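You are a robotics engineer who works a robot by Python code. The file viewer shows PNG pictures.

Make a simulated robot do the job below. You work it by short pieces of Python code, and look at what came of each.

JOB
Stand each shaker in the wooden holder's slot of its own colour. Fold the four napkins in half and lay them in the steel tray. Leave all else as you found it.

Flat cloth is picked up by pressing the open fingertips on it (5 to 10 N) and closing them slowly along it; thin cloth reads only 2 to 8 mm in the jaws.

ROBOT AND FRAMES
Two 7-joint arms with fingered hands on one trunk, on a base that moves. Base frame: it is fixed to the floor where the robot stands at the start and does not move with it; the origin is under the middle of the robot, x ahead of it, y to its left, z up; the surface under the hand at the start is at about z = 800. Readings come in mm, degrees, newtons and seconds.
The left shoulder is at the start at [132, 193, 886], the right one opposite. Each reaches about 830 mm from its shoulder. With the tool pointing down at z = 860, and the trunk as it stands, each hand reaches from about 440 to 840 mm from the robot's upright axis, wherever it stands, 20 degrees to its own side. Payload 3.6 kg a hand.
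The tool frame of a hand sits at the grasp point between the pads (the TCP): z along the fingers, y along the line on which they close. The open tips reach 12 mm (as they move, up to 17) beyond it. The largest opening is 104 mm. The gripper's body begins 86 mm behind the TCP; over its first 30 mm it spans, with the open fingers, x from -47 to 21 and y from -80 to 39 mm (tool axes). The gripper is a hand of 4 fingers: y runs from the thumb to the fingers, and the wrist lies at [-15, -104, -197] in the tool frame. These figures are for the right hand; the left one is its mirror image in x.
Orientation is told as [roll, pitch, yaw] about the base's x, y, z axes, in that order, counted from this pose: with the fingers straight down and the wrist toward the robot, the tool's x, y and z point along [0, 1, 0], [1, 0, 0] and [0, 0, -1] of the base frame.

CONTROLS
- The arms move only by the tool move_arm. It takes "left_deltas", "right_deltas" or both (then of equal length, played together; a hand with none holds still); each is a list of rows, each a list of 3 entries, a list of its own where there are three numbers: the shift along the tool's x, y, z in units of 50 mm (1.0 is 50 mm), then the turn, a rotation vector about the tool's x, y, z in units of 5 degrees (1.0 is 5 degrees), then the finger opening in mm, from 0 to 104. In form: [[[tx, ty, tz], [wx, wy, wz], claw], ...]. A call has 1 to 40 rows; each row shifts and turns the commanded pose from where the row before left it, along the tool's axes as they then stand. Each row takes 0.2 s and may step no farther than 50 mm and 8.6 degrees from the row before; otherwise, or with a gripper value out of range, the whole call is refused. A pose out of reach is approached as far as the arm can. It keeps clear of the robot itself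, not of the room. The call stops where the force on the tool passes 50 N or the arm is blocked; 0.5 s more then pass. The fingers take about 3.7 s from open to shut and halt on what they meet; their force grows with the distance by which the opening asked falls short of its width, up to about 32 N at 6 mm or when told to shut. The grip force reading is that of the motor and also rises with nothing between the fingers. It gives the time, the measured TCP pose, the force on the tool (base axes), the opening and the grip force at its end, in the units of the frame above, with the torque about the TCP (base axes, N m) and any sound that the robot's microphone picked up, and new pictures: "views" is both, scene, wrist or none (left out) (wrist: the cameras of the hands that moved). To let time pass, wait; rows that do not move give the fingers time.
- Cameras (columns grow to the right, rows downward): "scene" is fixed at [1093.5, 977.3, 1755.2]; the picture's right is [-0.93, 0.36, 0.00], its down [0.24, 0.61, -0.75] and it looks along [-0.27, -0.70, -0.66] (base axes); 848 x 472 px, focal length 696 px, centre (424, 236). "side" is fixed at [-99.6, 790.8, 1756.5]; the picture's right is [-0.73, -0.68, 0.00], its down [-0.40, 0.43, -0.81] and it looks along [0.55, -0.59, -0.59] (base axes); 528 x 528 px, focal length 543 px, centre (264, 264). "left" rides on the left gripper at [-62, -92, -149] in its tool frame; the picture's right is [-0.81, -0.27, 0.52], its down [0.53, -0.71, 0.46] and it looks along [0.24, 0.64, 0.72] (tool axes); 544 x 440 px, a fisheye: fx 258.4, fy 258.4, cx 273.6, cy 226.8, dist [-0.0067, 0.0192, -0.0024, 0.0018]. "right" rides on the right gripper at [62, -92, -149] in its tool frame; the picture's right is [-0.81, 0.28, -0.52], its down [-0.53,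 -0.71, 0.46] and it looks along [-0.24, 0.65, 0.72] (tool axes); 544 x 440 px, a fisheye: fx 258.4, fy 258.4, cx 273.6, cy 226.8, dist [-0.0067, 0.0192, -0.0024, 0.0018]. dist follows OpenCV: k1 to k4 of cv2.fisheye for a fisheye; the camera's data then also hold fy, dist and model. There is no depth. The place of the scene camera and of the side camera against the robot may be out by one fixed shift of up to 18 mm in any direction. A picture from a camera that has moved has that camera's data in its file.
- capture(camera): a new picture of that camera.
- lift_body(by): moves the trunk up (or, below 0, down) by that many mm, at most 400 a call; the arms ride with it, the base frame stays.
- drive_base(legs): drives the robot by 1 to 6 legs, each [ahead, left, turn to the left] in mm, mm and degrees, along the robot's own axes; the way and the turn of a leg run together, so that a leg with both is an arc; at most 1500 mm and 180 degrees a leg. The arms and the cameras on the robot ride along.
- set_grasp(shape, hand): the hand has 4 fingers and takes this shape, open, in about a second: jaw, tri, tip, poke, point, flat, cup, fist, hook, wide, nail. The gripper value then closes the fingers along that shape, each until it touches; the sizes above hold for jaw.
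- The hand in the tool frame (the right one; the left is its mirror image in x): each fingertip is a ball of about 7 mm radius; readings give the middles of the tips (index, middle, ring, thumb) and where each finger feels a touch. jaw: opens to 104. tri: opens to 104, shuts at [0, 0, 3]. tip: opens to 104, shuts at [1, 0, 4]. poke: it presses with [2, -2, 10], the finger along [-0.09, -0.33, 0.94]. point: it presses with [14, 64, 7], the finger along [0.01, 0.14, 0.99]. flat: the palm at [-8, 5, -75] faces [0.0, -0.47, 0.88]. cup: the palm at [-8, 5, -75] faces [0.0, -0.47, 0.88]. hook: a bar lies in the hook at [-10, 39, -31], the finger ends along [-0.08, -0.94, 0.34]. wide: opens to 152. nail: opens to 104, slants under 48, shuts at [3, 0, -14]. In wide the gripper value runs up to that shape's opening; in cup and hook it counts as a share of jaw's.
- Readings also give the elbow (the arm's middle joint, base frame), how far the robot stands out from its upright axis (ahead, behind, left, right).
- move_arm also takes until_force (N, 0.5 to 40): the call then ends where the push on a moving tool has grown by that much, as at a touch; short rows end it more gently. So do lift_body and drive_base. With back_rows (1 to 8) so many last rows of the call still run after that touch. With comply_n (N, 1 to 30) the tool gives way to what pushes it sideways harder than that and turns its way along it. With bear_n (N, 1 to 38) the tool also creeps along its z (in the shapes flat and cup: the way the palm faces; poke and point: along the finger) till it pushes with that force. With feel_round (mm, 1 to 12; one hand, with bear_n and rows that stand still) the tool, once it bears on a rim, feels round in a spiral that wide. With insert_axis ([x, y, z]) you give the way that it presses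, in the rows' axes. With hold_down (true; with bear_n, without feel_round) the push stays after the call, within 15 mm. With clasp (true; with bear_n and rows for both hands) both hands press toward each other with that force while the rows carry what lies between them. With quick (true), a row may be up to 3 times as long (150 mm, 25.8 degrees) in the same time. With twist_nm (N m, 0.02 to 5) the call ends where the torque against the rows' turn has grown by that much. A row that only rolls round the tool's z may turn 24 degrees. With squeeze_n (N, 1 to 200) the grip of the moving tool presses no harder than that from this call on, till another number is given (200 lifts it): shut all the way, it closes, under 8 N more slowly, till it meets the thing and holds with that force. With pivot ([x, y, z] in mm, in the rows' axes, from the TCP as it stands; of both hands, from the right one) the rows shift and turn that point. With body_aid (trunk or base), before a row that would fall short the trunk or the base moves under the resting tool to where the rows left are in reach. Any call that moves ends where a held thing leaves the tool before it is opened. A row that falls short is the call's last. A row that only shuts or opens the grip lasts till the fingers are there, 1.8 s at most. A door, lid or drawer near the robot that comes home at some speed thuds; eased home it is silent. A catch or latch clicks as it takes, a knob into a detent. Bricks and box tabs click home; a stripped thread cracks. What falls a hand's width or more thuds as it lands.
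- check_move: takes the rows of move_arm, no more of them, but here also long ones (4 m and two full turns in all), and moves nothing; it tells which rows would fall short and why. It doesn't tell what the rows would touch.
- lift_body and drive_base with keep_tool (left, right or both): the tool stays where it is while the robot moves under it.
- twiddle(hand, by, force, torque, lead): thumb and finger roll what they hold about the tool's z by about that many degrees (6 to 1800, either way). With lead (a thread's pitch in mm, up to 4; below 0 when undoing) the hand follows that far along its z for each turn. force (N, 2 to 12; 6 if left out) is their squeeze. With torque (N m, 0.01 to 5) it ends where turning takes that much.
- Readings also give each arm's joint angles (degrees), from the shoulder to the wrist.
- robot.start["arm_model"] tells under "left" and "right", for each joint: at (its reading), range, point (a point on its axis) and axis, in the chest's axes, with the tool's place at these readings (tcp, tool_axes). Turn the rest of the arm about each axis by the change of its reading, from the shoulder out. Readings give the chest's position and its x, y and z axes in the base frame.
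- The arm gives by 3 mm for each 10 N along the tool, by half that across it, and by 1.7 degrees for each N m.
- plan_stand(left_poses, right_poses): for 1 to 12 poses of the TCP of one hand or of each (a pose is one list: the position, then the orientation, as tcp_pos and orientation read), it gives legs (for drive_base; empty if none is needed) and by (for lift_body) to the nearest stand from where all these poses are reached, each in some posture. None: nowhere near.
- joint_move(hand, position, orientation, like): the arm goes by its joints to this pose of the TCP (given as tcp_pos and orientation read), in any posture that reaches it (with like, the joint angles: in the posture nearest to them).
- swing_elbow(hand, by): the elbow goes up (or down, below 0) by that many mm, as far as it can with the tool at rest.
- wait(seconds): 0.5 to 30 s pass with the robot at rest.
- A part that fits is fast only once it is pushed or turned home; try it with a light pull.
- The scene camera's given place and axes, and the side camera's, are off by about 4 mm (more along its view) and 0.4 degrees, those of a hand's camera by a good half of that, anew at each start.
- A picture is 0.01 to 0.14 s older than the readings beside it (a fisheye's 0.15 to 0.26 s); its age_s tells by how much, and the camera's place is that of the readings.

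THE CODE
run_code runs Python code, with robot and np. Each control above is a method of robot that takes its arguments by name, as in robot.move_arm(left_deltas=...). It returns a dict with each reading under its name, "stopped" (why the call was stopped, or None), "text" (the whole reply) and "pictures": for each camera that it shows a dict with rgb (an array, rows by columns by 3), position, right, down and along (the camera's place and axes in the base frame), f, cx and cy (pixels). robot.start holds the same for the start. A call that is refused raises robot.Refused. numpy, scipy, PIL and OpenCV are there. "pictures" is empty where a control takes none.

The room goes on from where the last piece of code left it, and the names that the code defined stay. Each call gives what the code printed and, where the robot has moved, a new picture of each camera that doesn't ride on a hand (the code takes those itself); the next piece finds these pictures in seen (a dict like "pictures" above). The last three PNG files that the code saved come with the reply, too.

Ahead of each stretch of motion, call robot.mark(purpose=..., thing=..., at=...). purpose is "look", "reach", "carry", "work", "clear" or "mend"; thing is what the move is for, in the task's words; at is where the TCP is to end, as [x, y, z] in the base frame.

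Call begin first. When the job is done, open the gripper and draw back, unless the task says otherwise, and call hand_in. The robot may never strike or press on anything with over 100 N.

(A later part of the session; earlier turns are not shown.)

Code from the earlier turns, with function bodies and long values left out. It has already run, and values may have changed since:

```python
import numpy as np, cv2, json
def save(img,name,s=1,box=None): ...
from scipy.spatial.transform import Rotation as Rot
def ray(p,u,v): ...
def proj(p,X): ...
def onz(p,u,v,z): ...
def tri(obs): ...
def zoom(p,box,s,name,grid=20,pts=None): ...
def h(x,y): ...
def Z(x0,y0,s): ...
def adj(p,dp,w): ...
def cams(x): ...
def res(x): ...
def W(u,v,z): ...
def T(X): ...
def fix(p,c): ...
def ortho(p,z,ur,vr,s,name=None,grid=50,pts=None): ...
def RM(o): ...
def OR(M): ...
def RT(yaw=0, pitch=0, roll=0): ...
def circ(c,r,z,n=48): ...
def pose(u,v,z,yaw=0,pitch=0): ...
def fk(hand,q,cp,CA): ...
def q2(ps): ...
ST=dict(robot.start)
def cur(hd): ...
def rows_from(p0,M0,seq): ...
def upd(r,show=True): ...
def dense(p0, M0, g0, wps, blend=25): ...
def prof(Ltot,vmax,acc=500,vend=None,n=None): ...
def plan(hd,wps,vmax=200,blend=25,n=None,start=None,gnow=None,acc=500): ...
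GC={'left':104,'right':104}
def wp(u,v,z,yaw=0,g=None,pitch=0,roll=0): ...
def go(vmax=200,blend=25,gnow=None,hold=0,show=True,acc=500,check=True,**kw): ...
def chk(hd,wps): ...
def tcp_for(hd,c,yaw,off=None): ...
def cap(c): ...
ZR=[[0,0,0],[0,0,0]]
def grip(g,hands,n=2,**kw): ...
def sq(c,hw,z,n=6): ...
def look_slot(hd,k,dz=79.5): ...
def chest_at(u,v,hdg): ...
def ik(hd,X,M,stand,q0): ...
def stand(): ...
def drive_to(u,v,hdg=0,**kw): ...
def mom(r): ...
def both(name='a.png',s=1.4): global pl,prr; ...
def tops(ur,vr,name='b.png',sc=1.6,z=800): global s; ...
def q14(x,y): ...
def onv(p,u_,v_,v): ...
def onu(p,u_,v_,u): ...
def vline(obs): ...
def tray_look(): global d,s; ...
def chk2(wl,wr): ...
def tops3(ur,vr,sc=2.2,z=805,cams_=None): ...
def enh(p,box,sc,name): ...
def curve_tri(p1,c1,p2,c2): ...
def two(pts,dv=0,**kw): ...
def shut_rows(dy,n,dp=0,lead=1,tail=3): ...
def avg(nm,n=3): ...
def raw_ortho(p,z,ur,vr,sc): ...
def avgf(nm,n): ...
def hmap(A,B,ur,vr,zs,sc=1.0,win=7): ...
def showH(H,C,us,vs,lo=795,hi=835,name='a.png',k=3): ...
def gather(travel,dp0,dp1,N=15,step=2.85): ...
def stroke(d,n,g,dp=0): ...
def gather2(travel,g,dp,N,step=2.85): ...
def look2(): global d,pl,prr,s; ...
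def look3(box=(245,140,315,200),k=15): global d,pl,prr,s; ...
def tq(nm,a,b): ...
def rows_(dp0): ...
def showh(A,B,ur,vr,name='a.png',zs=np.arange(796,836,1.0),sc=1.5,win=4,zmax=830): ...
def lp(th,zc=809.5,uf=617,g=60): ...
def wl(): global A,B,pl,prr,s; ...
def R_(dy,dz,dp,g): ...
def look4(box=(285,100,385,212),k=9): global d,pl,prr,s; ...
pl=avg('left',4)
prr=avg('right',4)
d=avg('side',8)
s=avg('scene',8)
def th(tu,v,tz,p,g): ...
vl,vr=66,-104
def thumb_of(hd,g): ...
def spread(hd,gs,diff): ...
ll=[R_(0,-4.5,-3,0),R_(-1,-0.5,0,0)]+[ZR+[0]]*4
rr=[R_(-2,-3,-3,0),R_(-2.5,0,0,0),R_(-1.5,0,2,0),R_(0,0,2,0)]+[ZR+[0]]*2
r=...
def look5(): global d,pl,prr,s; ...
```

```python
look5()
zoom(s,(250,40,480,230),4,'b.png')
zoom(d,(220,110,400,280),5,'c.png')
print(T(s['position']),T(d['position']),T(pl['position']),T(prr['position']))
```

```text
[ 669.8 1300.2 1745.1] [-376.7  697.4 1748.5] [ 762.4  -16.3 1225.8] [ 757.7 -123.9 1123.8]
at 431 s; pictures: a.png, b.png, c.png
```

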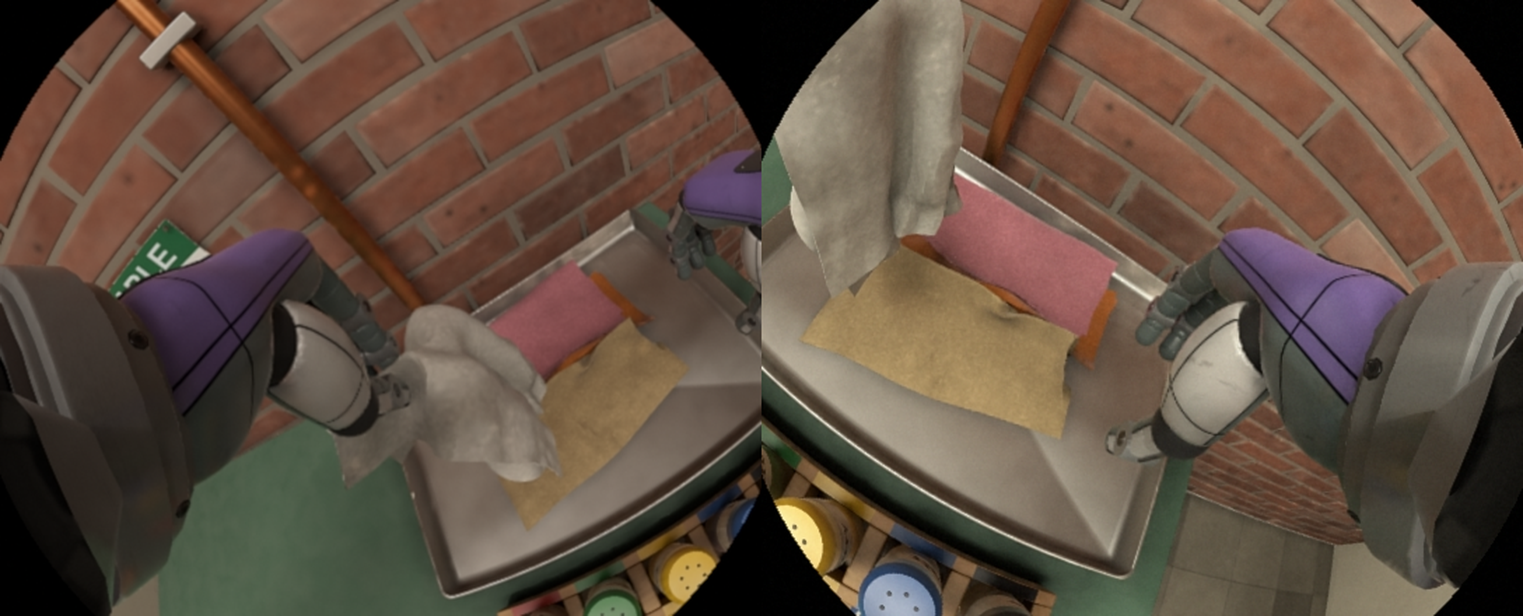

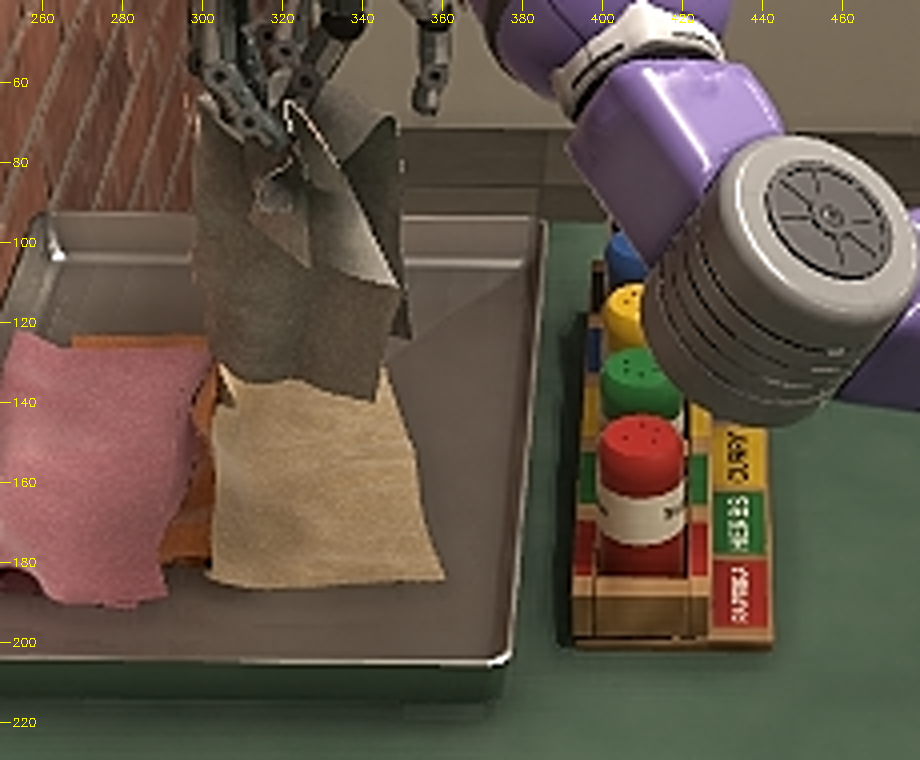

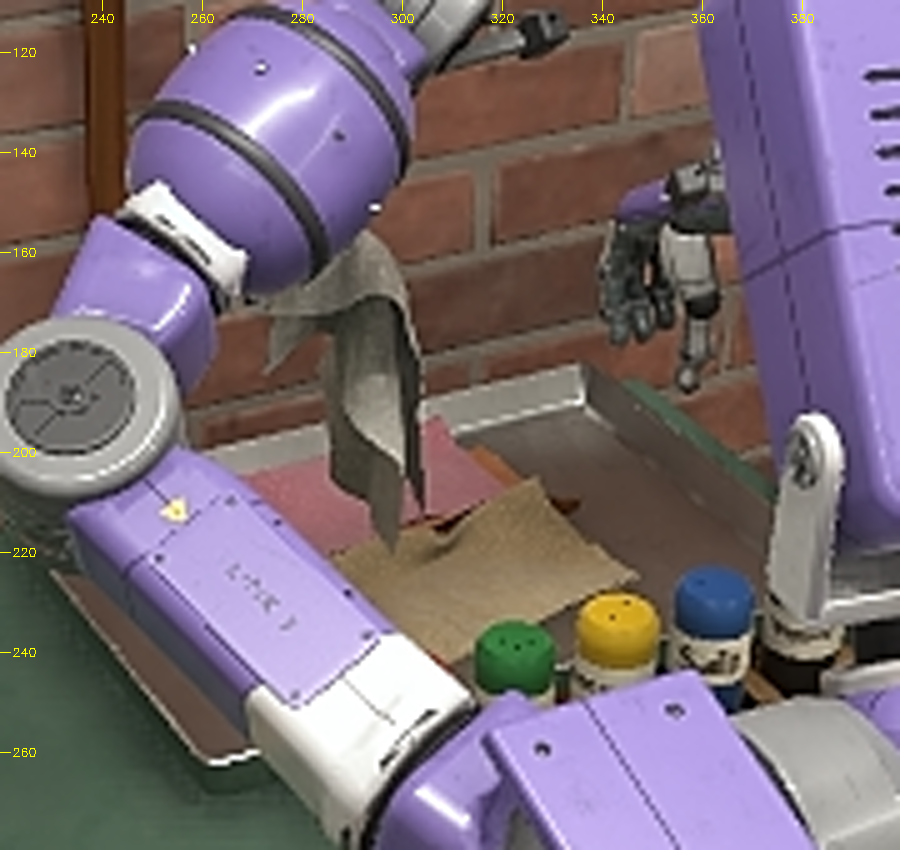

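```python
def gam(p,g=0.6):
    q=dict(p); q['rgb']=(255*(p['rgb']/255.)**g).astype(np.uint8); return q
d=avg('side',12); s=avg('scene',12)
zoom(gam(d,.8),(262,145,322,228),11,'a.png',10)
zoom(gam(prr,1),(0,0,180,260),4,'b.png',20)
zoom(gam(pl,1),(210,200,420,380),5,'c.png',20)
for nm,p in(('s',s),('d',d),('pl',pl),('prr',prr)): print(nm,proj(p,cur('left')[0]))
```

```text
s [323.1  65.6]
d [283.9 157.9]
pl [276.6 277.2]
prr [ 47.7 -38.8]
at 431 s; pictures: a.png, b.png, c.png
```

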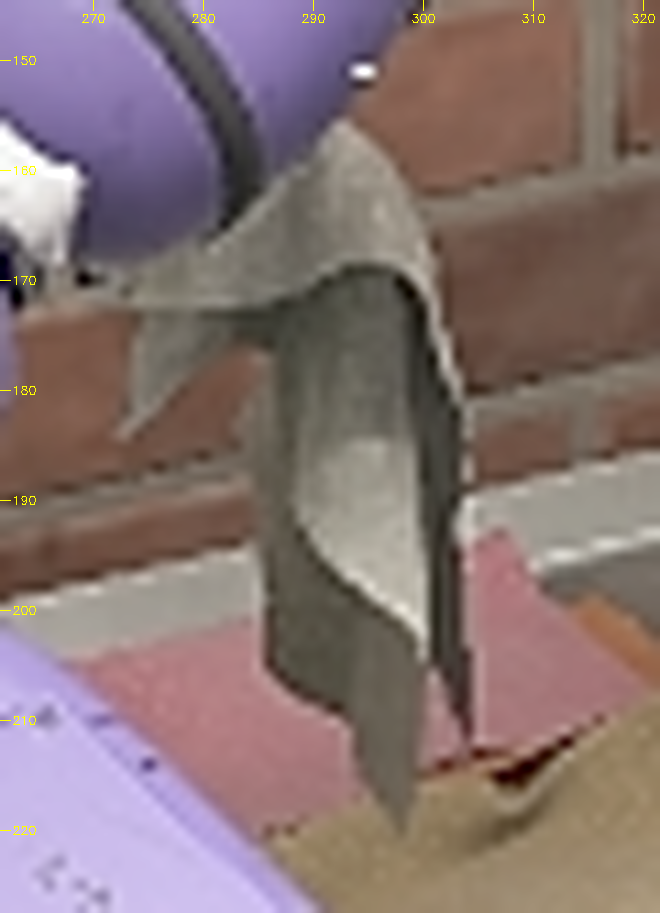

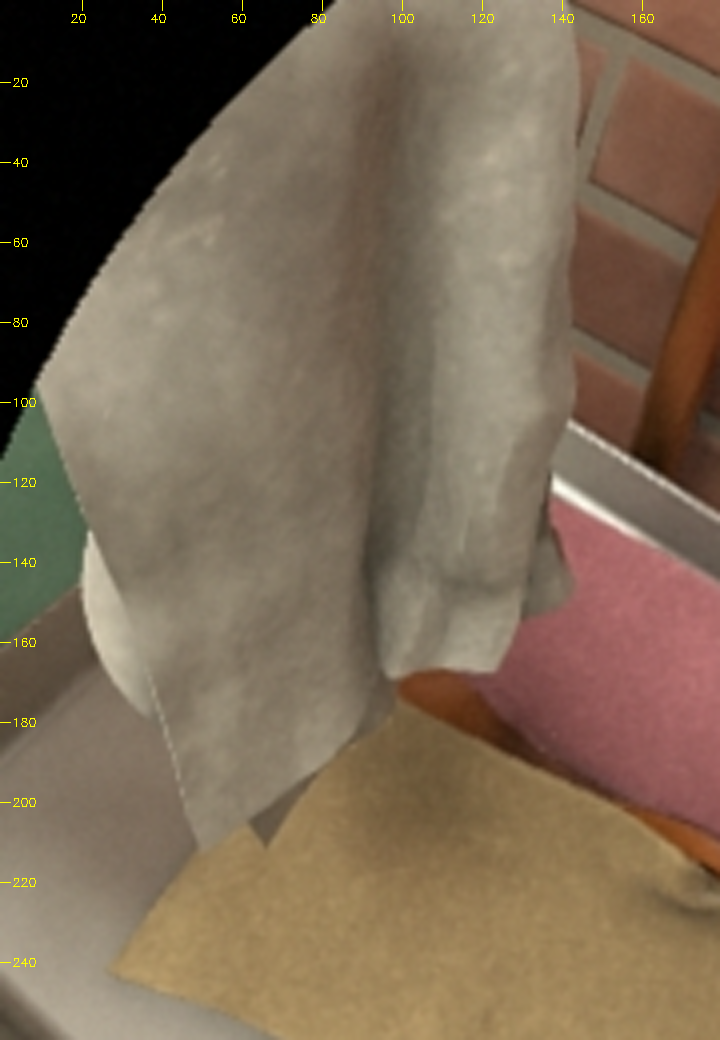

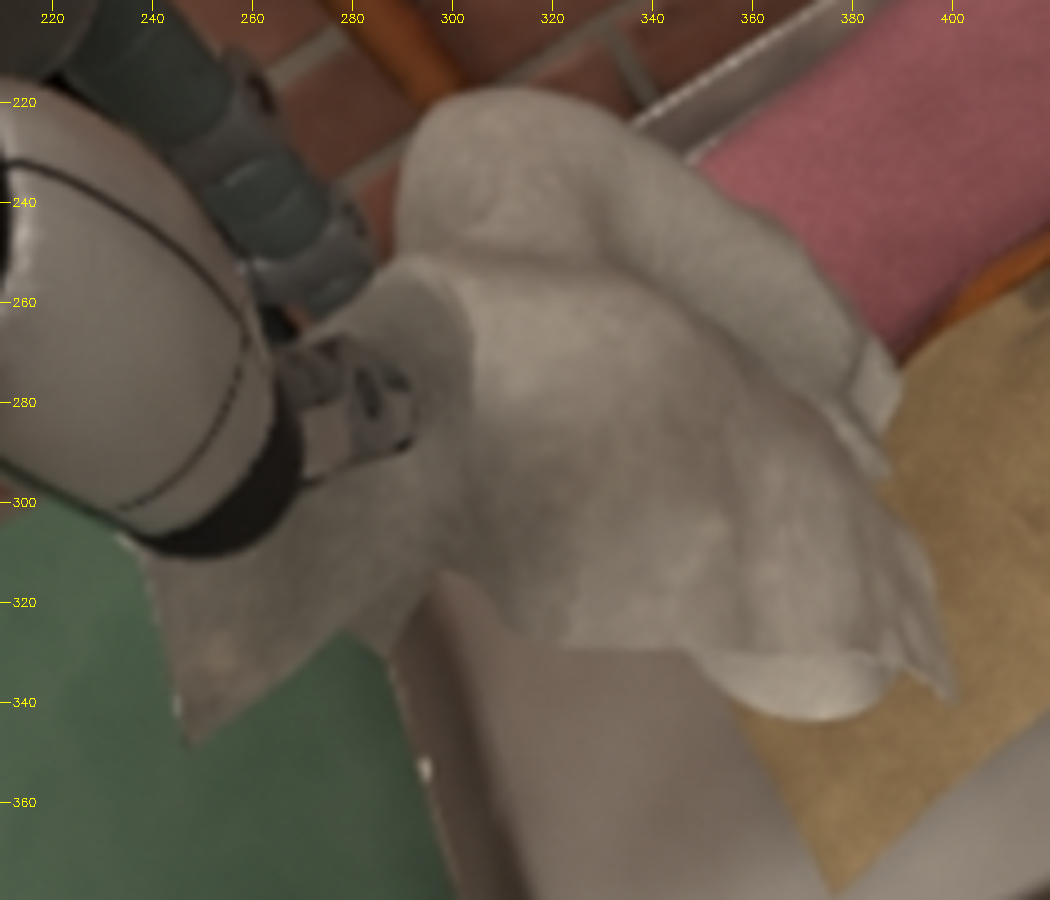

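```python
def tt(name,obs):
    X,e=tri(obs); print(name,T(X),e); return X
A=tt('top R',[(d,304.2,212.5),(prr,49.5,212),(s,352,124),(pl,400,339)])
B=tt('bot R',[(d,298,220.5),(prr,66,211),(s,343.5,140)])
C=tt('flap',[(pl,247,348),(s,349,111)]); print(proj(d,C))
C2=tt('flap?',[(pl,247,348),(d,266,171)]); print(proj(s,C2))
D=tt('botL',[(pl,288,331),(d,272.5,184.5)]); print(proj(s,D))
E=tt('botL?',[(s,349,111),(d,272.5,184.5)]); print(proj(pl,E))
E=tt('botL??',[(s,327,104),(d,272.5,184.5)]); print(proj(pl,E))
zoom(gam(s,.75),(290,50,365,150),9,'a.png',10)
```

```text
top R [820.2  -4.1 918.9] [[0.5, 0.2], [0.7, -3.2], [0.7, 0.5], [0.2, -0.4]]
bot R [841.7   3.2 881.7] [[0.5, 0.0], [0.1, -1.7], [0.2, 0.5]]
flap [ 828.8  115.6 1032.9] [[6.4, 18.6], [-8.8, -3.4]]
[267.  185.4]
flap? [ 842.8  105.6 1061.9] [[-8.6, -4.7], [2.1, 2.1]]
[332.5  91.8]
botL [ 857.4   83.  1013.2] [[-1.4, -0.8], [0.4, 0.4]]
[328.1 107.5]
botL? [ 814.8  108.4 1031.1] [[-1.3, -4.4], [-1.0, 3.1]]
[264.3 378.7]
botL?? [ 858.5   82.5 1017.2] [[0.4, 1.6], [0.4, -1.1]]
[284.6 328.1]
at 431 s; pictures: a.png
```

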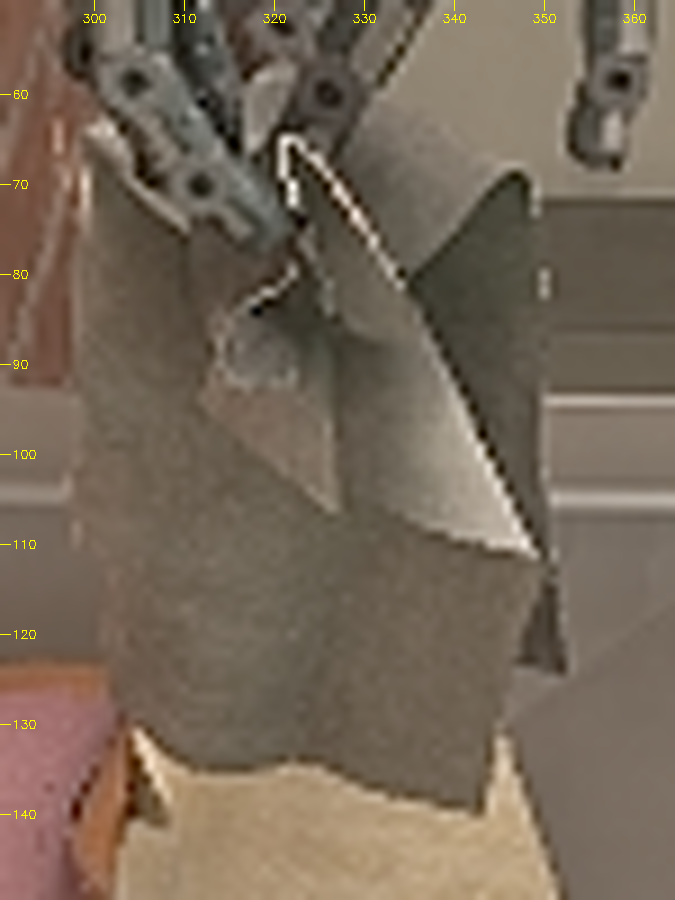

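```python
def curve_tri(pa,ca,pb,cb,others=()):
    cb=np.array(cb,float); t=np.linspace(0,len(cb)-1,200); cbb=np.stack([np.interp(t,range(len(cb)),cb[:,k]) for k in(0,1)],1)
    out=[]
    for x,y in ca:
        best=min(((np.abs(np.array(e)).sum(),X,q) for q in cbb for X,e in [tri([(pa,x,y),(pb,q[0],q[1])])]),key=lambda a:a[0])
        print((x,y),'->',T(best[1]),'err',round(best[0],1),np.round(best[2]),[np.round(proj(o,best[1])).tolist() for o in others]); out.append(T(best[1]))
    return np.array(out)
print('top'); ET=curve_tri(d,[(304.2,212.5),(304,203),(303.5,195),(303.5,188),(303.5,183),(301,175),(299,170),(295,168.5),(289,171),(283,172.5)],s,[(352,124),(350.5,110),(350,95),(350,82),(349,70),(347,68.5),(341,74),(334,82),(331,87)],(prr,pl))
print('bot'); EB=curve_tri(d,[(298,220.5),(299,212),(300,202),(295,197.5),(289,192),(288,183),(288,176)],s,[(343.5,140),(345,128),(349,111),(340,109),(331,106),(327,100)],(prr,pl))
print('bot2'); EB2=curve_tri(d,[(300,202),(295,197.5),(289,192),(288,183),(288,176)],s,[(349,111),(340,92),(334,82)],(prr,pl))
X=tt('flap',[(pl,247,348),(s,333,87)]); print(proj(d,X))
```

```text
top
(304.2, 212.5) -> [821.7  -3.8 919.5] err 0.6 [352. 124.] [[51.0, 207.0], [399.0, 338.0]]
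(304, 203) -> [822.7  -1.9 951. ] err 0.2 [351. 112.] [[43.0, 183.0], [394.0, 333.0]]
(303.5, 195) -> [822.    1.6 978.3] err 0.3 [350. 102.] [[33.0, 157.0], [387.0, 331.0]]
(303.5, 188) -> [ 820.9    3.2 1002.4] err 0.2 [350.  92.] [[25.0, 130.0], [381.0, 328.0]]
(303.5, 183) -> [ 819.8    4.6 1019.3] err 0.2 [350.  85.] [[18.0, 109.0], [376.0, 327.0]]
(301, 175) -> [ 847.7   -2.  1030.1] err 0.2 [337.  79.] [[60.0, 76.0], [366.0, 291.0]]
(299, 170) -> [ 817.9   22.1 1064.4] err 0.1 [349.  70.] [[-11.0, 25.0], [340.0, 328.0]]
(295, 168.5) -> [ 817.1   35.4 1072.1] err 0.1 [349.  70.] [[-25.0, 5.0], [318.0, 336.0]]
(289, 171) -> [ 840.5   41.3 1055.3] err 0.2 [337.  78.] [[12.0, 20.0], [310.0, 316.0]]
(283, 172.5) -> [ 811.2   75.5 1071.4] err 0.1 [350.  80.] [[-62.0, -6.0], [270.0, 366.0]]
bot
(298, 220.5) -> [841.8   4.6 882.9] err 0.7 [344. 140.] [[65.0, 208.0], [390.0, 332.0]]
(299, 212) -> [836.9   5.5 914.5] err 0.2 [345. 129.] [[56.0, 193.0], [387.0, 331.0]]
(300, 202) -> [826.5   9.5 955.1] err 0.2 [348. 113.] [[37.0, 169.0], [382.0, 335.0]]
(295, 197.5) -> [829.8  24.9 972. ] err 0.1 [346. 110.] [[25.0, 141.0], [364.0, 337.0]]
(289, 192) -> [847.   35.8 984.1] err 0.1 [337. 108.] [[32.0, 111.0], [344.0, 325.0]]
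(288, 183) -> [ 867.    29.7 1000.6] err 1.6 [327. 100.] [[56.0, 84.0], [337.0, 300.0]]
(288, 176) -> [ 868.1   32.9 1013.2] err 11.7 [327. 100.] [[55.0, 68.0], [329.0, 297.0]]
bot2
(300, 202) -> [824.3  10.1 958.8] err 2.3 [349. 111.] [[34.0, 167.0], [382.0, 336.0]]
(295, 197.5) -> [823.8  28.3 975.8] err 0.2 [348. 110.] [[16.0, 140.0], [362.0, 343.0]]
(289, 192) -> [825.1  47.7 997.7] err 0.1 [346. 105.] [[-2.0, 105.0], [336.0, 348.0]]
(288, 183) -> [ 834.    46.9 1022. ] err 0.2 [341.  95.] [[3.0, 69.0], [324.0, 334.0]]
(288, 176) -> [ 842.9   42.8 1038.9] err 0.1 [336.  86.] [[15.0, 43.0], [317.0, 319.0]]
flap [ 838.5   96.3 1065.4] [[-1.7, -4.7], [2.0, 0.8]]
[271.8 171.9]
at 431 s; pictures: none, as the robot has not moved
```

```python
Uax=W(1,0,0)-W(0,0,0); Vax=W(0,1,0)-W(0,0,0); Zax=np.array([0,0,1.])
def RR(P,roll=90,yaw=0,hd='right'):
    # pitch P about tool x, then roll about table u, then yaw about z
    M=RT(0,P,0)
    sg=1 if hd=='right' else -1
    return Rot.from_rotvec(Zax*np.radians(yaw)).as_matrix()@Rot.from_rotvec(Uax*np.radians(sg*roll)).as_matrix()@M
def TM(M): return np.array([T(M[:,k]*1000)/1000 for k in range(3)]).round(2)
print(TM(RR(60)), TM(RT(0,30,0)))
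print(ST['right_joint angles'],ST['left_joint angles'])
print([ (j['range']) for j in robot.start['arm_model']['right']['joints']] if 'joints' in robot.start['arm_model']['right'] else robot.start['arm_model']['right'])
```

```text
[[-0.   0.   1. ]
 [ 0.5  0.9 -0. ]
 [-0.9  0.5 -0. ]] [[-0.   1.  -0. ]
 [ 0.9 -0.  -0.5]
 [-0.5 -0.  -0.9]]
[131.1, 47.0, -70.9, 102.6, -111.9, 89.4, -128.0] [144.4, 24.1, -70.8, 86.0, 67.7, -97.0, 56.9]
{'at': [164.13, 64.19, -65.03, 113.39, -85.1, 108.35, -130.64], 'range': [[-66.0, 170.0], [-23.0, 147.0], [-147.0, 147.0], [2.0, 144.0], [-164.0, 164.0], [-115.0, 115.0], [-172.0, 172.0]], 'point': [[20.0, -124.6, 0.0], [20.0, -192.6, 0.0], [31.1, -276.9, 39.2], [51.8, -462.0, 156.9], [33.0, -415.2, 239.4], [-9.1, -274.3, 368.7], [45.2, -274.2, 360.1]], 'axis': [[0.0, -1.0, 0.0], [0.9619, 0.0, -0.2734], [0.119, -0.9003, 0.4187], [-0.9759, -0.1838, -0.1177], [-0.2152, 0.7196, 0.6602], [-0.1198, 0.6515, -0.7491], [0.9877, 0.0015, -0.1567]], 'slides': [False, False, False, False, False, False, False], 'tcp': [203.0, -258.9, 299.3], 'tool_axes': [[-0.0015, 1.0, 0.0005], [0.7195, 0.0007, 0.6945], [0.6945, 0.0014, -0.7195]]}
at 431 s; pictures: none, as the robot has not moved
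```

```python
print(TM(RR(-60)), 'elbows',T(ST['right_elbow']),T(ST['left_elbow']))
def chk(**hs):
    out={}
    hs={h:[(w[0],w[1],GC[h] if w[2] is None else w[2]) for w in ws] for h,ws in hs.items()}
    n=max(len(plan(h,w,200,25)[0]) for h,w in hs.items())
    for h,w in hs.items(): out[h+'_deltas']=plan(h,w,200,25,n=n)[0]
    c=robot.check_move(**out); print(n,c['text']); return c
pL,ML=cur('left')
for P in(-45,-60,-75):
    print('P',P)
    c=chk(left=[(pL+W(0,0,80),ML,0)],right=[(W(800,-90,1050),RR(P*.6,55),40),(W(790,-25,1075),RR(P),36),(W(845,-8,1075),RR(P),36),(W(845,0,1035),RR(P),20)])
print(c.keys())
```

```text
[[-0.   0.   1. ]
 [ 0.5 -0.9  0. ]
 [ 0.9  0.5 -0. ]] elbows [ 579.9 -411.1 1063. ] [ 627.   286.1 1135. ]
P -45
19 right hand would fall short: row 14, 15, 16, 17, 18, 19 (row 14: joint 4, 5 at its end (1 is at the shoulder); short by 12.0 mm and 7.0 degrees; another posture of the arm reaches the last pose; with body_aid the robot looks for a place from which the rows are in reach)
left fingertips at the last pose, as now bent (base frame): [[829.0, -279.0, 1161.0], [834.0, -264.0, 1161.0], [834.0, -244.0, 1165.0], [818.0, -271.0, 1164.0]]
right fingertips at the last pose, as now bent (base frame): [[804.0, -333.0, 1041.0], [804.0, -333.0, 1024.0], [800.0, -335.0, 1007.0], [777.0, -274.0, 1035.0]]
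P -60
20 every row is in reach
left fingertips at the last pose, as now bent (base frame): [[829.0, -279.0, 1161.0], [834.0, -264.0, 1161.0], [833.0, -244.0, 1166.0], [818.0, -270.0, 1164.0]]
right fingertips at the last pose, as now bent (base frame): [[796.0, -337.0, 1041.0], [796.0, -337.0, 1024.0], [792.0, -337.0, 1007.0], [785.0, -273.0, 1035.0]]
P -75
21 every row is in reach
left fingertips at the last pose, as now bent (base frame): [[829.0, -279.0, 1161.0], [834.0, -264.0, 1161.0], [834.0, -244.0, 1165.0], [818.0, -271.0, 1164.0]]
right fingertips at the last pose, as now bent (base frame): [[788.0, -338.0, 1041.0], [788.0, -338.0, 1024.0], [784.0, -338.0, 1007.0], [794.0, -273.0, 1035.0]]
dict_keys(['stopped', 'text', 'every row is in reach', 'left fingertips at the last pose, as now bent (base frame)', 'right fingertips at the last pose, as now bent (base frame)', 'pictures'])
at 431 s; pictures: scene, side
```

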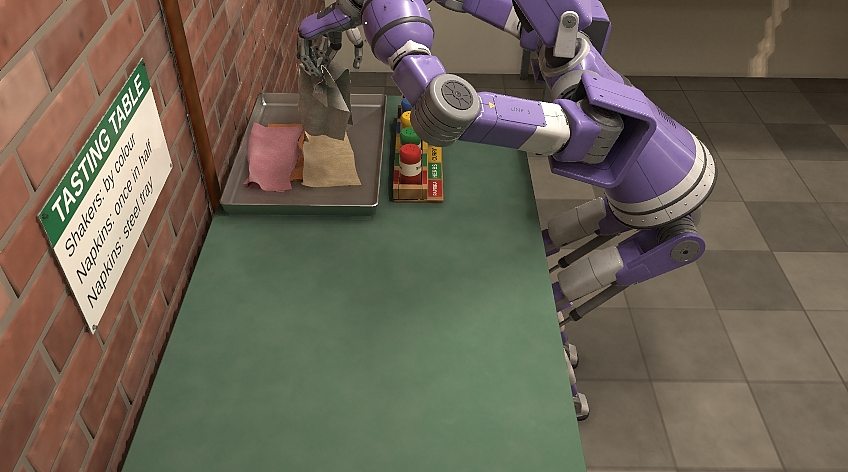

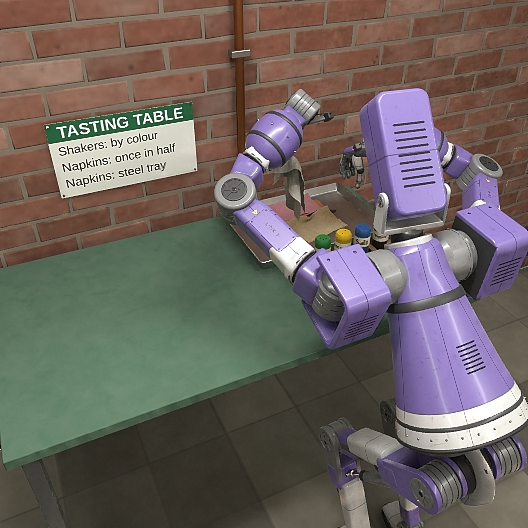

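```python
print([k for k in ST if 'chest' in k]); 
for k in ST:
    if 'chest' in k: print(k,ST[k])
from scipy.optimize import least_squares
def chestTF():
    ks=[k for k in ST if 'chest' in k]
    return ks
AM=robot.start['arm_model']
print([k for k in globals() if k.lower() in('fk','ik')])
```

```text
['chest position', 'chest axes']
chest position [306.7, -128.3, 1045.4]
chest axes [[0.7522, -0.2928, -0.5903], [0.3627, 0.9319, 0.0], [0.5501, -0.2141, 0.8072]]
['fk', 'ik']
at 431 s; pictures: none, as the robot has not moved
```

```python
def chest_now(): return np.array(ST['chest position'],float),np.array(ST['chest axes'],float).T
cp,CA=chest_now()
x,m,pp=fk('right',ST['right_joint angles'],cp,CA); print(T(x),np.round([T(p) for p in pp]))
def postures(hd,X,M,q0,zs=(800,850,900,950,1000,1050,1100,1150)):
    cp,CA=chest_now(); rg=np.array(AM[hd]['range']); q0=np.array(q0,float)
    for ze in zs:
        def f(q):
            x,m,pp=fk(hd,q,cp,CA)
            return np.r_[(x-X),Rot.from_matrix(m@M.T).as_rotvec(degrees=True)*5,(q-q0)*0.003,(pp[3,2]-ze)*.05]
        s_=least_squares(f,np.clip(q0,rg[:,0]+3,rg[:,1]-3),bounds=(rg[:,0]+2,rg[:,1]-2))
        pp=fk(hd,s_.x,cp,CA)[2]
        print('  ze',ze,'err',round(np.linalg.norm(s_.fun[:6]),1),'q',np.round(s_.x).astype(int).tolist(),'el',np.round(T(pp[3])),'wr',np.round(T(pp[5])))
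for X,P,yw in((W(845,0,1035),-60,0),(W(905,-20,1035),-60,0),(W(905,-20,1035),-75,0),(W(905,-20,1035),-45,0)):
    print(T(X),P); postures('right',X,RR(P,90,yw),ST['right_joint angles'])
```

```text
[ 850.7 -185.7  974.7] [[ 348. -133. 1034.]
 [ 348. -201. 1034.]
 [ 412. -270. 1039.]
 [ 579. -411. 1063.]
 [ 649. -355. 1101.]
 [ 746. -201. 1172.]
 [ 779. -201. 1128.]]
[ 845.    0. 1035.] -60
  ze 800 err 1.4 q [150, 17, -115, 124, -162, 104, 28] el [ 633. -268. 1145.] wr [ 622.   -7. 1021.]
  ze 850 err 1.2 q [150, 17, -115, 124, -162, 104, 28] el [ 633. -268. 1145.] wr [ 622.   -7. 1021.]
  ze 900 err 1.0 q [150, 17, -115, 124, -162, 104, 28] el [ 633. -268. 1146.] wr [ 622.   -7. 1021.]
  ze 950 err 0.8 q [150, 17, -115, 124, -162, 104, 28] el [ 633. -268. 1146.] wr [ 622.   -8. 1020.]
  ze 1000 err 0.6 q [150, 17, -116, 124, -162, 104, 28] el [ 633. -268. 1146.] wr [ 622.   -8. 1020.]
  ze 1050 err 0.4 q [150, 17, -116, 124, -162, 104, 28] el [ 633. -268. 1147.] wr [ 622.   -8. 1020.]
  ze 1100 err 0.2 q [150, 17, -116, 124, -162, 104, 28] el [ 633. -268. 1147.] wr [ 622.   -8. 1020.]
  ze 1150 err 0.0 q [151, 17, -116, 124, -162, 104, 29] el [ 632. -267. 1150.] wr [ 622.   -8. 1020.]
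[ 905.  -20. 1035.] -60
  ze 800 err 1.6 q [154, 18, -123, 114, -162, 90, 31] el [ 625. -273. 1162.] wr [ 682.  -27. 1021.]
  ze 850 err 1.4 q [154, 18, -123, 114, -162, 90, 31] el [ 625. -273. 1162.] wr [ 682.  -27. 1021.]
  ze 900 err 1.2 q [154, 18, -124, 114, -162, 90, 31] el [ 625. -273. 1162.] wr [ 682.  -27. 1021.]
  ze 950 err 1.0 q [154, 18, -124, 114, -162, 90, 31] el [ 625. -273. 1163.] wr [ 682.  -27. 1021.]
  ze 1000 err 0.7 q [154, 18, -124, 114, -162, 90, 31] el [ 624. -273. 1163.] wr [ 682.  -28. 1020.]
  ze 1050 err 0.5 q [154, 18, -124, 114, -162, 90, 32] el [ 624. -273. 1164.] wr [ 682.  -28. 1020.]
  ze 1100 err 0.3 q [155, 17, -124, 114, -162, 90, 32] el [ 624. -272. 1164.] wr [ 682.  -28. 1020.]
  ze 1150 err 0.1 q [155, 17, -124, 114, -162, 90, 32] el [ 624. -272. 1164.] wr [ 682.  -28. 1020.]
[ 905.  -20. 1035.] -75
  ze 800 err 0.7 q [142, 13, -109, 105, -162, 109, 20] el [ 650. -243. 1107.] wr [ 687.   30. 1020.]
  ze 850 err 0.6 q [142, 13, -109, 105, -162, 109, 20] el [ 650. -243. 1108.] wr [ 687.   30. 1020.]
  ze 900 err 0.5 q [142, 13, -109, 105, -162, 109, 20] el [ 650. -243. 1108.] wr [ 687.   30. 1020.]
  ze 950 err 0.4 q [142, 13, -109, 105, -162, 109, 20] el [ 650. -243. 1108.] wr [ 687.   30. 1020.]
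  ze 1000 err 0.2 q [142, 13, -109, 105, -162, 109, 20] el [ 650. -243. 1108.] wr [ 687.   30. 1020.]
  ze 1050 err 0.1 q [142, 13, -109, 105, -162, 109, 20] el [ 650. -243. 1108.] wr [ 687.   30. 1020.]
  ze 1100 err 0.0 q [142, 13, -109, 105, -162, 109, 20] el [ 650. -243. 1108.] wr [ 687.   30. 1020.]
  ze 1150 err 0.0 q [151, 9, -119, 105, -152, 105, 30] el [ 638. -224. 1150.] wr [ 687.   30. 1020.]
[ 905.  -20. 1035.] -45
  ze 800 err 28.5 q [168, 15, -138, 116, -162, 71, 44] el [ 591. -263. 1222.] wr [ 686.  -61. 1039.]
  ze 850 err 28.5 q [168, 15, -138, 116, -162, 71, 44] el [ 591. -263. 1222.] wr [ 686.  -60. 1039.]
  ze 900 err 28.5 q [168, 15, -138, 116, -162, 71, 44] el [ 591. -263. 1222.] wr [ 686.  -60. 1039.]
  ze 950 err 28.5 q [168, 15, -138, 116, -162, 71, 44] el [ 591. -263. 1222.] wr [ 686.  -60. 1039.]
  ze 1000 err 28.5 q [168, 15, -138, 116, -162, 71, 44] el [ 591. -263. 1222.] wr [ 686.  -60. 1039.]
  ze 1050 err 28.5 q [168, 15, -138, 116, -162, 71, 44] el [ 591. -263. 1222.] wr [ 686.  -60. 1039.]
  ze 1100 err 28.5 q [168, 15, -138, 116, -162, 71, 44] el [ 591. -263. 1222.] wr [ 686.  -60. 1039.]
  ze 1150 err 28.5 q [168, 15, -138, 116, -162, 71, 44] el [ 591. -263. 1222.] wr [ 686.  -60. 1039.]
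at 431 s; pictures: none, as the robot has not moved
```

```python
pL,ML=cur('left')
MR=RR(-65,84)
robot.mark(purpose='mend',thing='white napkin: take its free corner with the right hand',at=W(818,-10,1074).tolist())
r=go(left=[(pL+W(45,0,80),ML,0)],right=[(W(825,-110,1040),RR(-36,44),42),(W(818,-10,1074),MR,36)],vmax=190,blend=60,hold=2)
look5()
zoom(gam(d,.8),(240,100,380,230),6,'b.png',10)
zoom(gam(s,.75),(260,0,400,150),6,'c.png',10)
```

```text
t 435.1 stopped: None
  left T [ 910.3   45.8 1165.1] rpy [ 0.  -4.9  0.1] w 0.0 gf 30.5 F [ 0.5 -0.5  0.1] q [153, 13, -71, 56, 69, -95, 40] el [ 620.8  224.7 1184. ]
  right T [ 817.6  -10.  1073.8] rpy [ 87.6  -5.2 -65. ] w 37.6 gf 0.0 F [-0.5  0.1 -0.7] q [150, 18, -106, 127, -158, 114, 16] el [ 631.1 -272.2 1149. ]
at 435 s; pictures: scene, side, a.png, b.png, c.png
```

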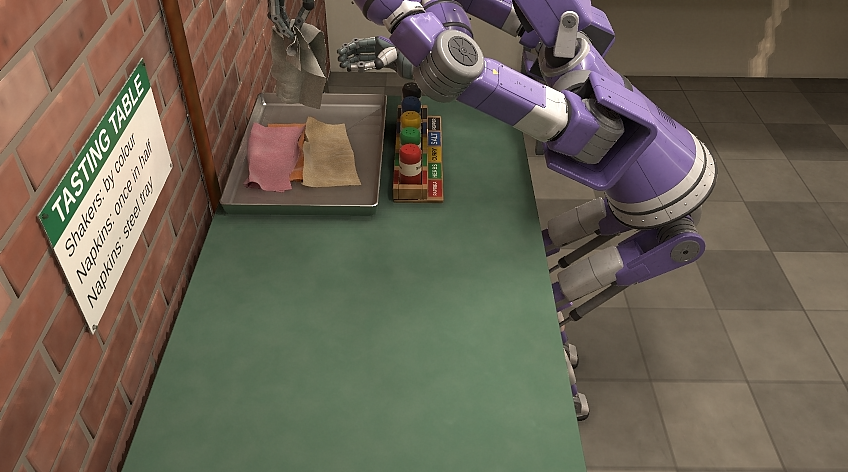

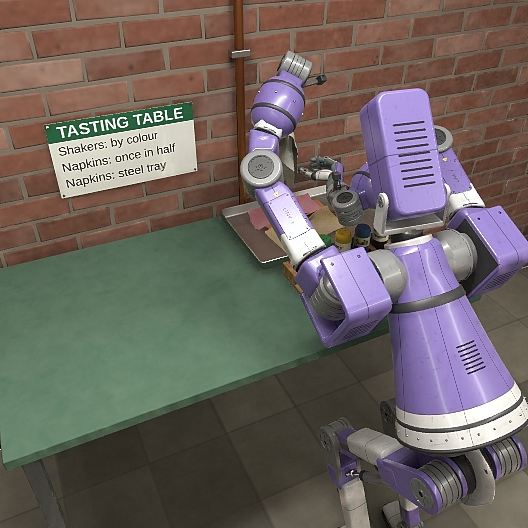

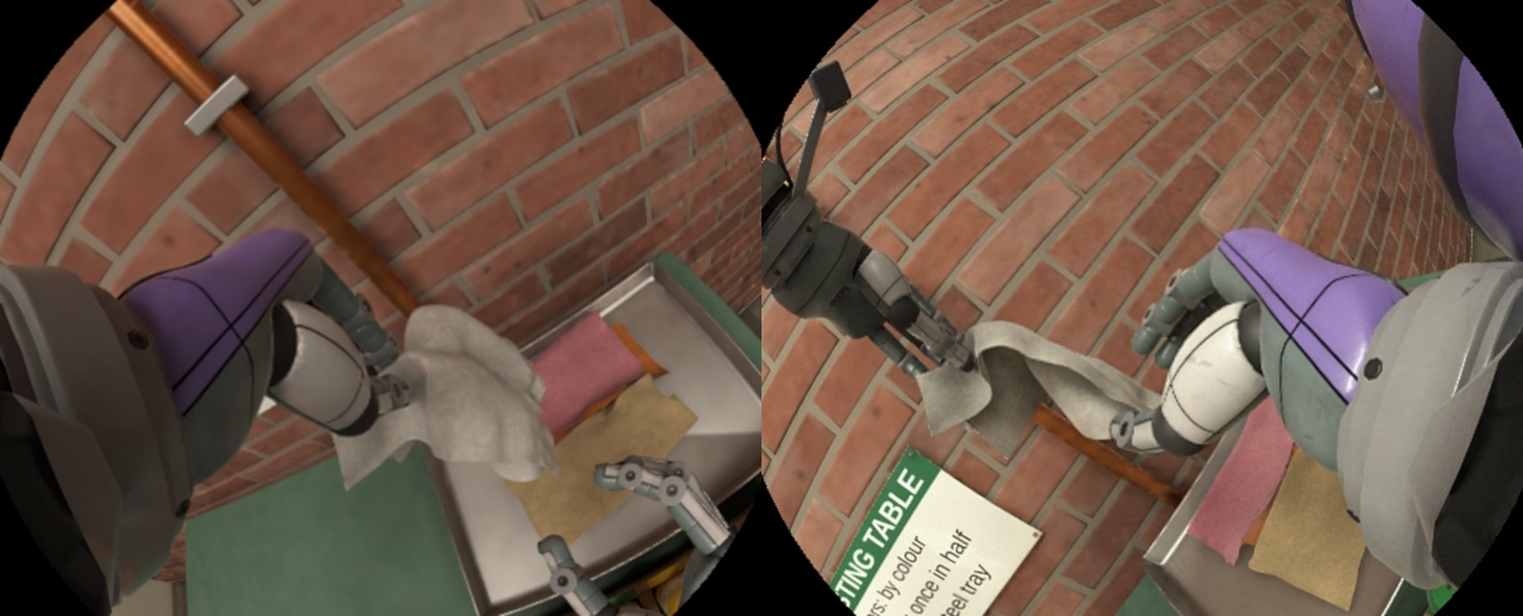

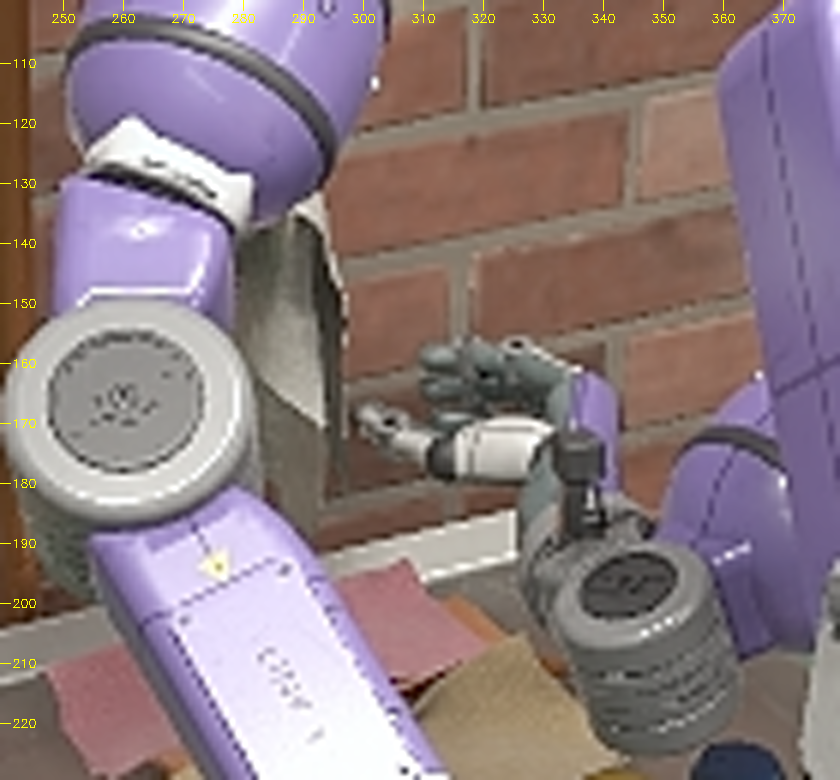

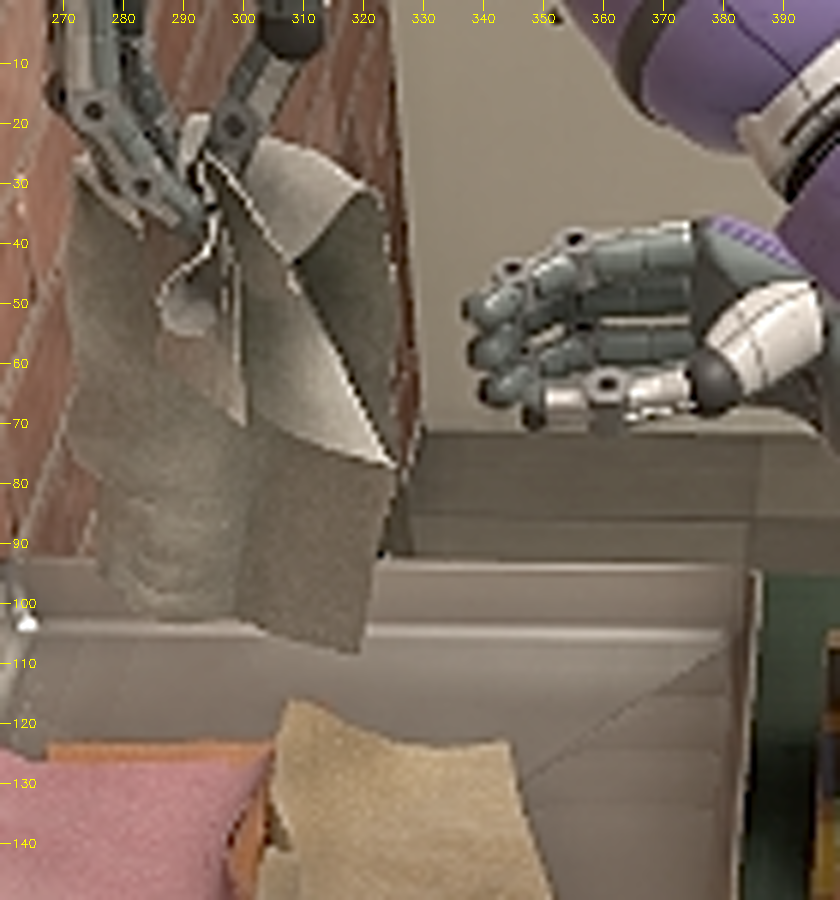

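```python
sh=np.array([45,0,80.])
ETn=ET[[0,1,2,3,4,6,7]]+sh
pts=[proj(prr,W(*e)) for e in ETn]
zoom(gam(prr,.85),(95,200,325,350),5,'a.png',20,pts)
print(np.round(pts))
print(ST['right_fingertips'])
tips=[T(t) for t in ST['right_fingertips']] if not isinstance(ST['right_fingertips'],str) else None
print(tips)
zoom(gam(pl,1),(210,200,480,440),4,'b.png',20,[proj(pl,W(*e)) for e in ETn])
```

```text
[[308. 318.]
 [283. 303.]
 [259. 291.]
 [237. 277.]
 [221. 267.]
 [166. 252.]
 [150. 259.]]
[[5.7, 24.7, 3.3], [-10.6, 25.8, 4.5], [-28.3, 26.5, 1.0], [-0.4, -26.7, 2.5]]
[array([-3.6, 25.1,  3.3]), array([-19.2,  20.2,   4.5]), array([-36. ,  14.5,   1. ]), array([  9.3, -25. ,   2.5])]
at 435 s; pictures: a.png, b.png
```

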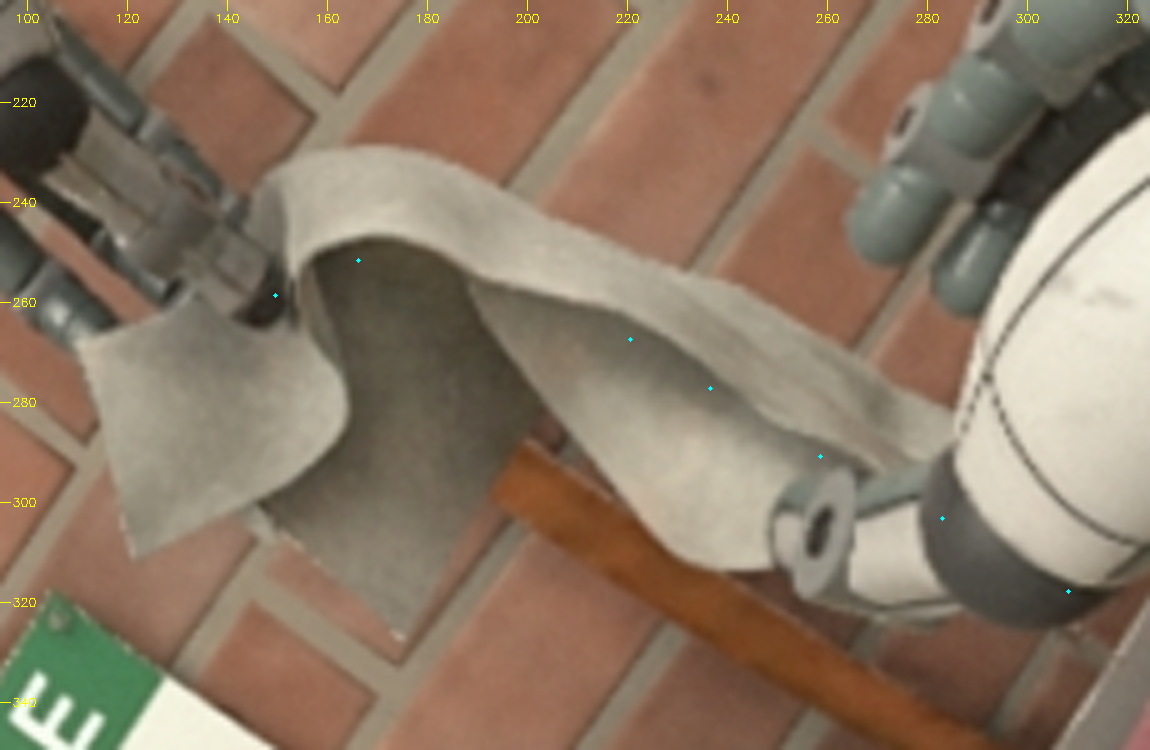

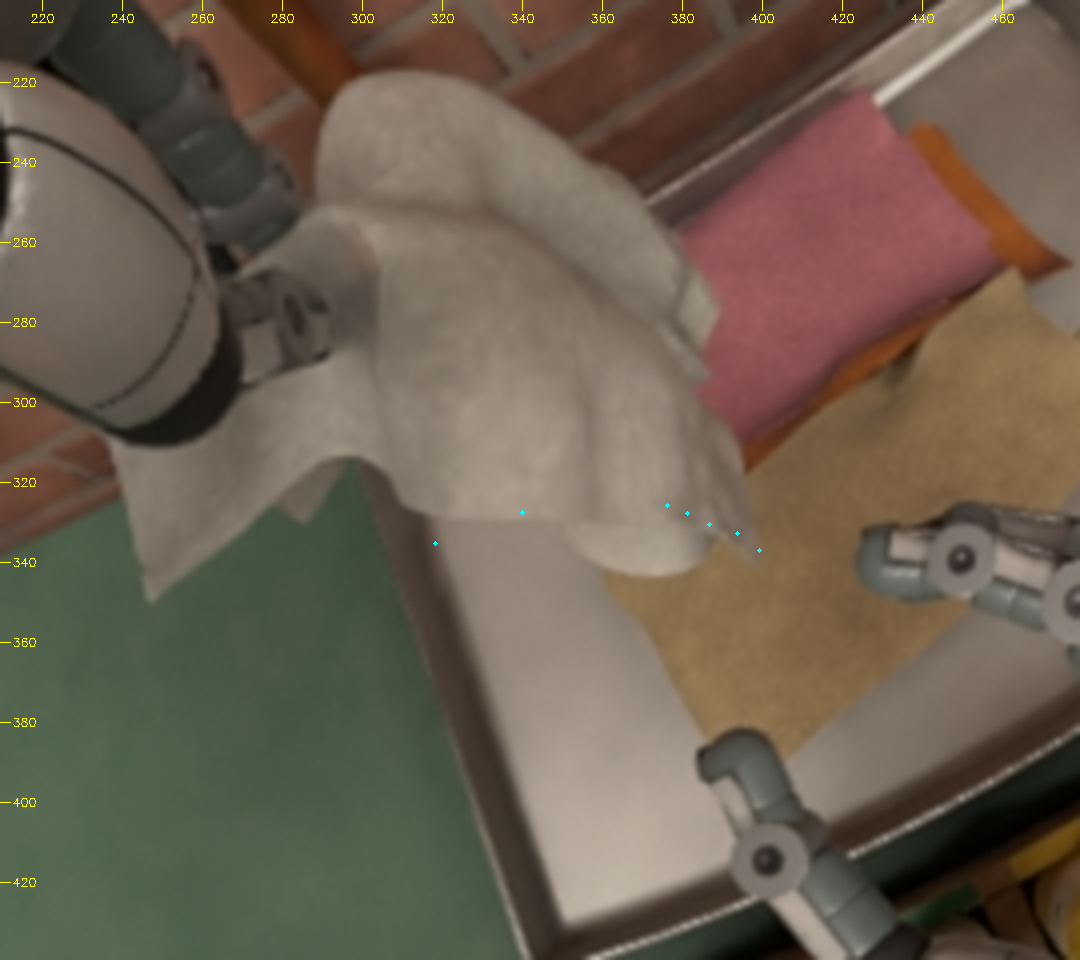

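```python
robot.mark(purpose='reach',thing='white napkin, free corner of the top layer',at=W(886,-3,1040).tolist())
r=go(right=[(W(860,-11,1080),MR,34),(W(886,-10,1072),MR,32)],vmax=90,blend=20,hold=1)
look5()
zoom(gam(prr,.85),(135,190,345,350),5,'b.png',20)
zoom(gam(s,.75),(260,0,370,120),7,'c.png',10)
```

```text
t 436.6 stopped: None
  left T [ 911.    45.6 1165.3] rpy [ 0.  -4.9  0. ] w 0.0 gf 29.7 F [ 0.3 -0.3  0.1] q [154, 12, -71, 55, 69, -95, 40] el [ 620.2  223.4 1184. ]
  right T [ 886.1  -10.1 1071.7] rpy [ 87.3  -5.6 -64.9] w 31.7 gf 0.1 F [-0.1  0.5 -0.9] q [153, 17, -113, 114, -159, 100, 17] el [ 627.5 -268.2 1159. ]
at 437 s; pictures: scene, side, a.png, b.png, c.png
```

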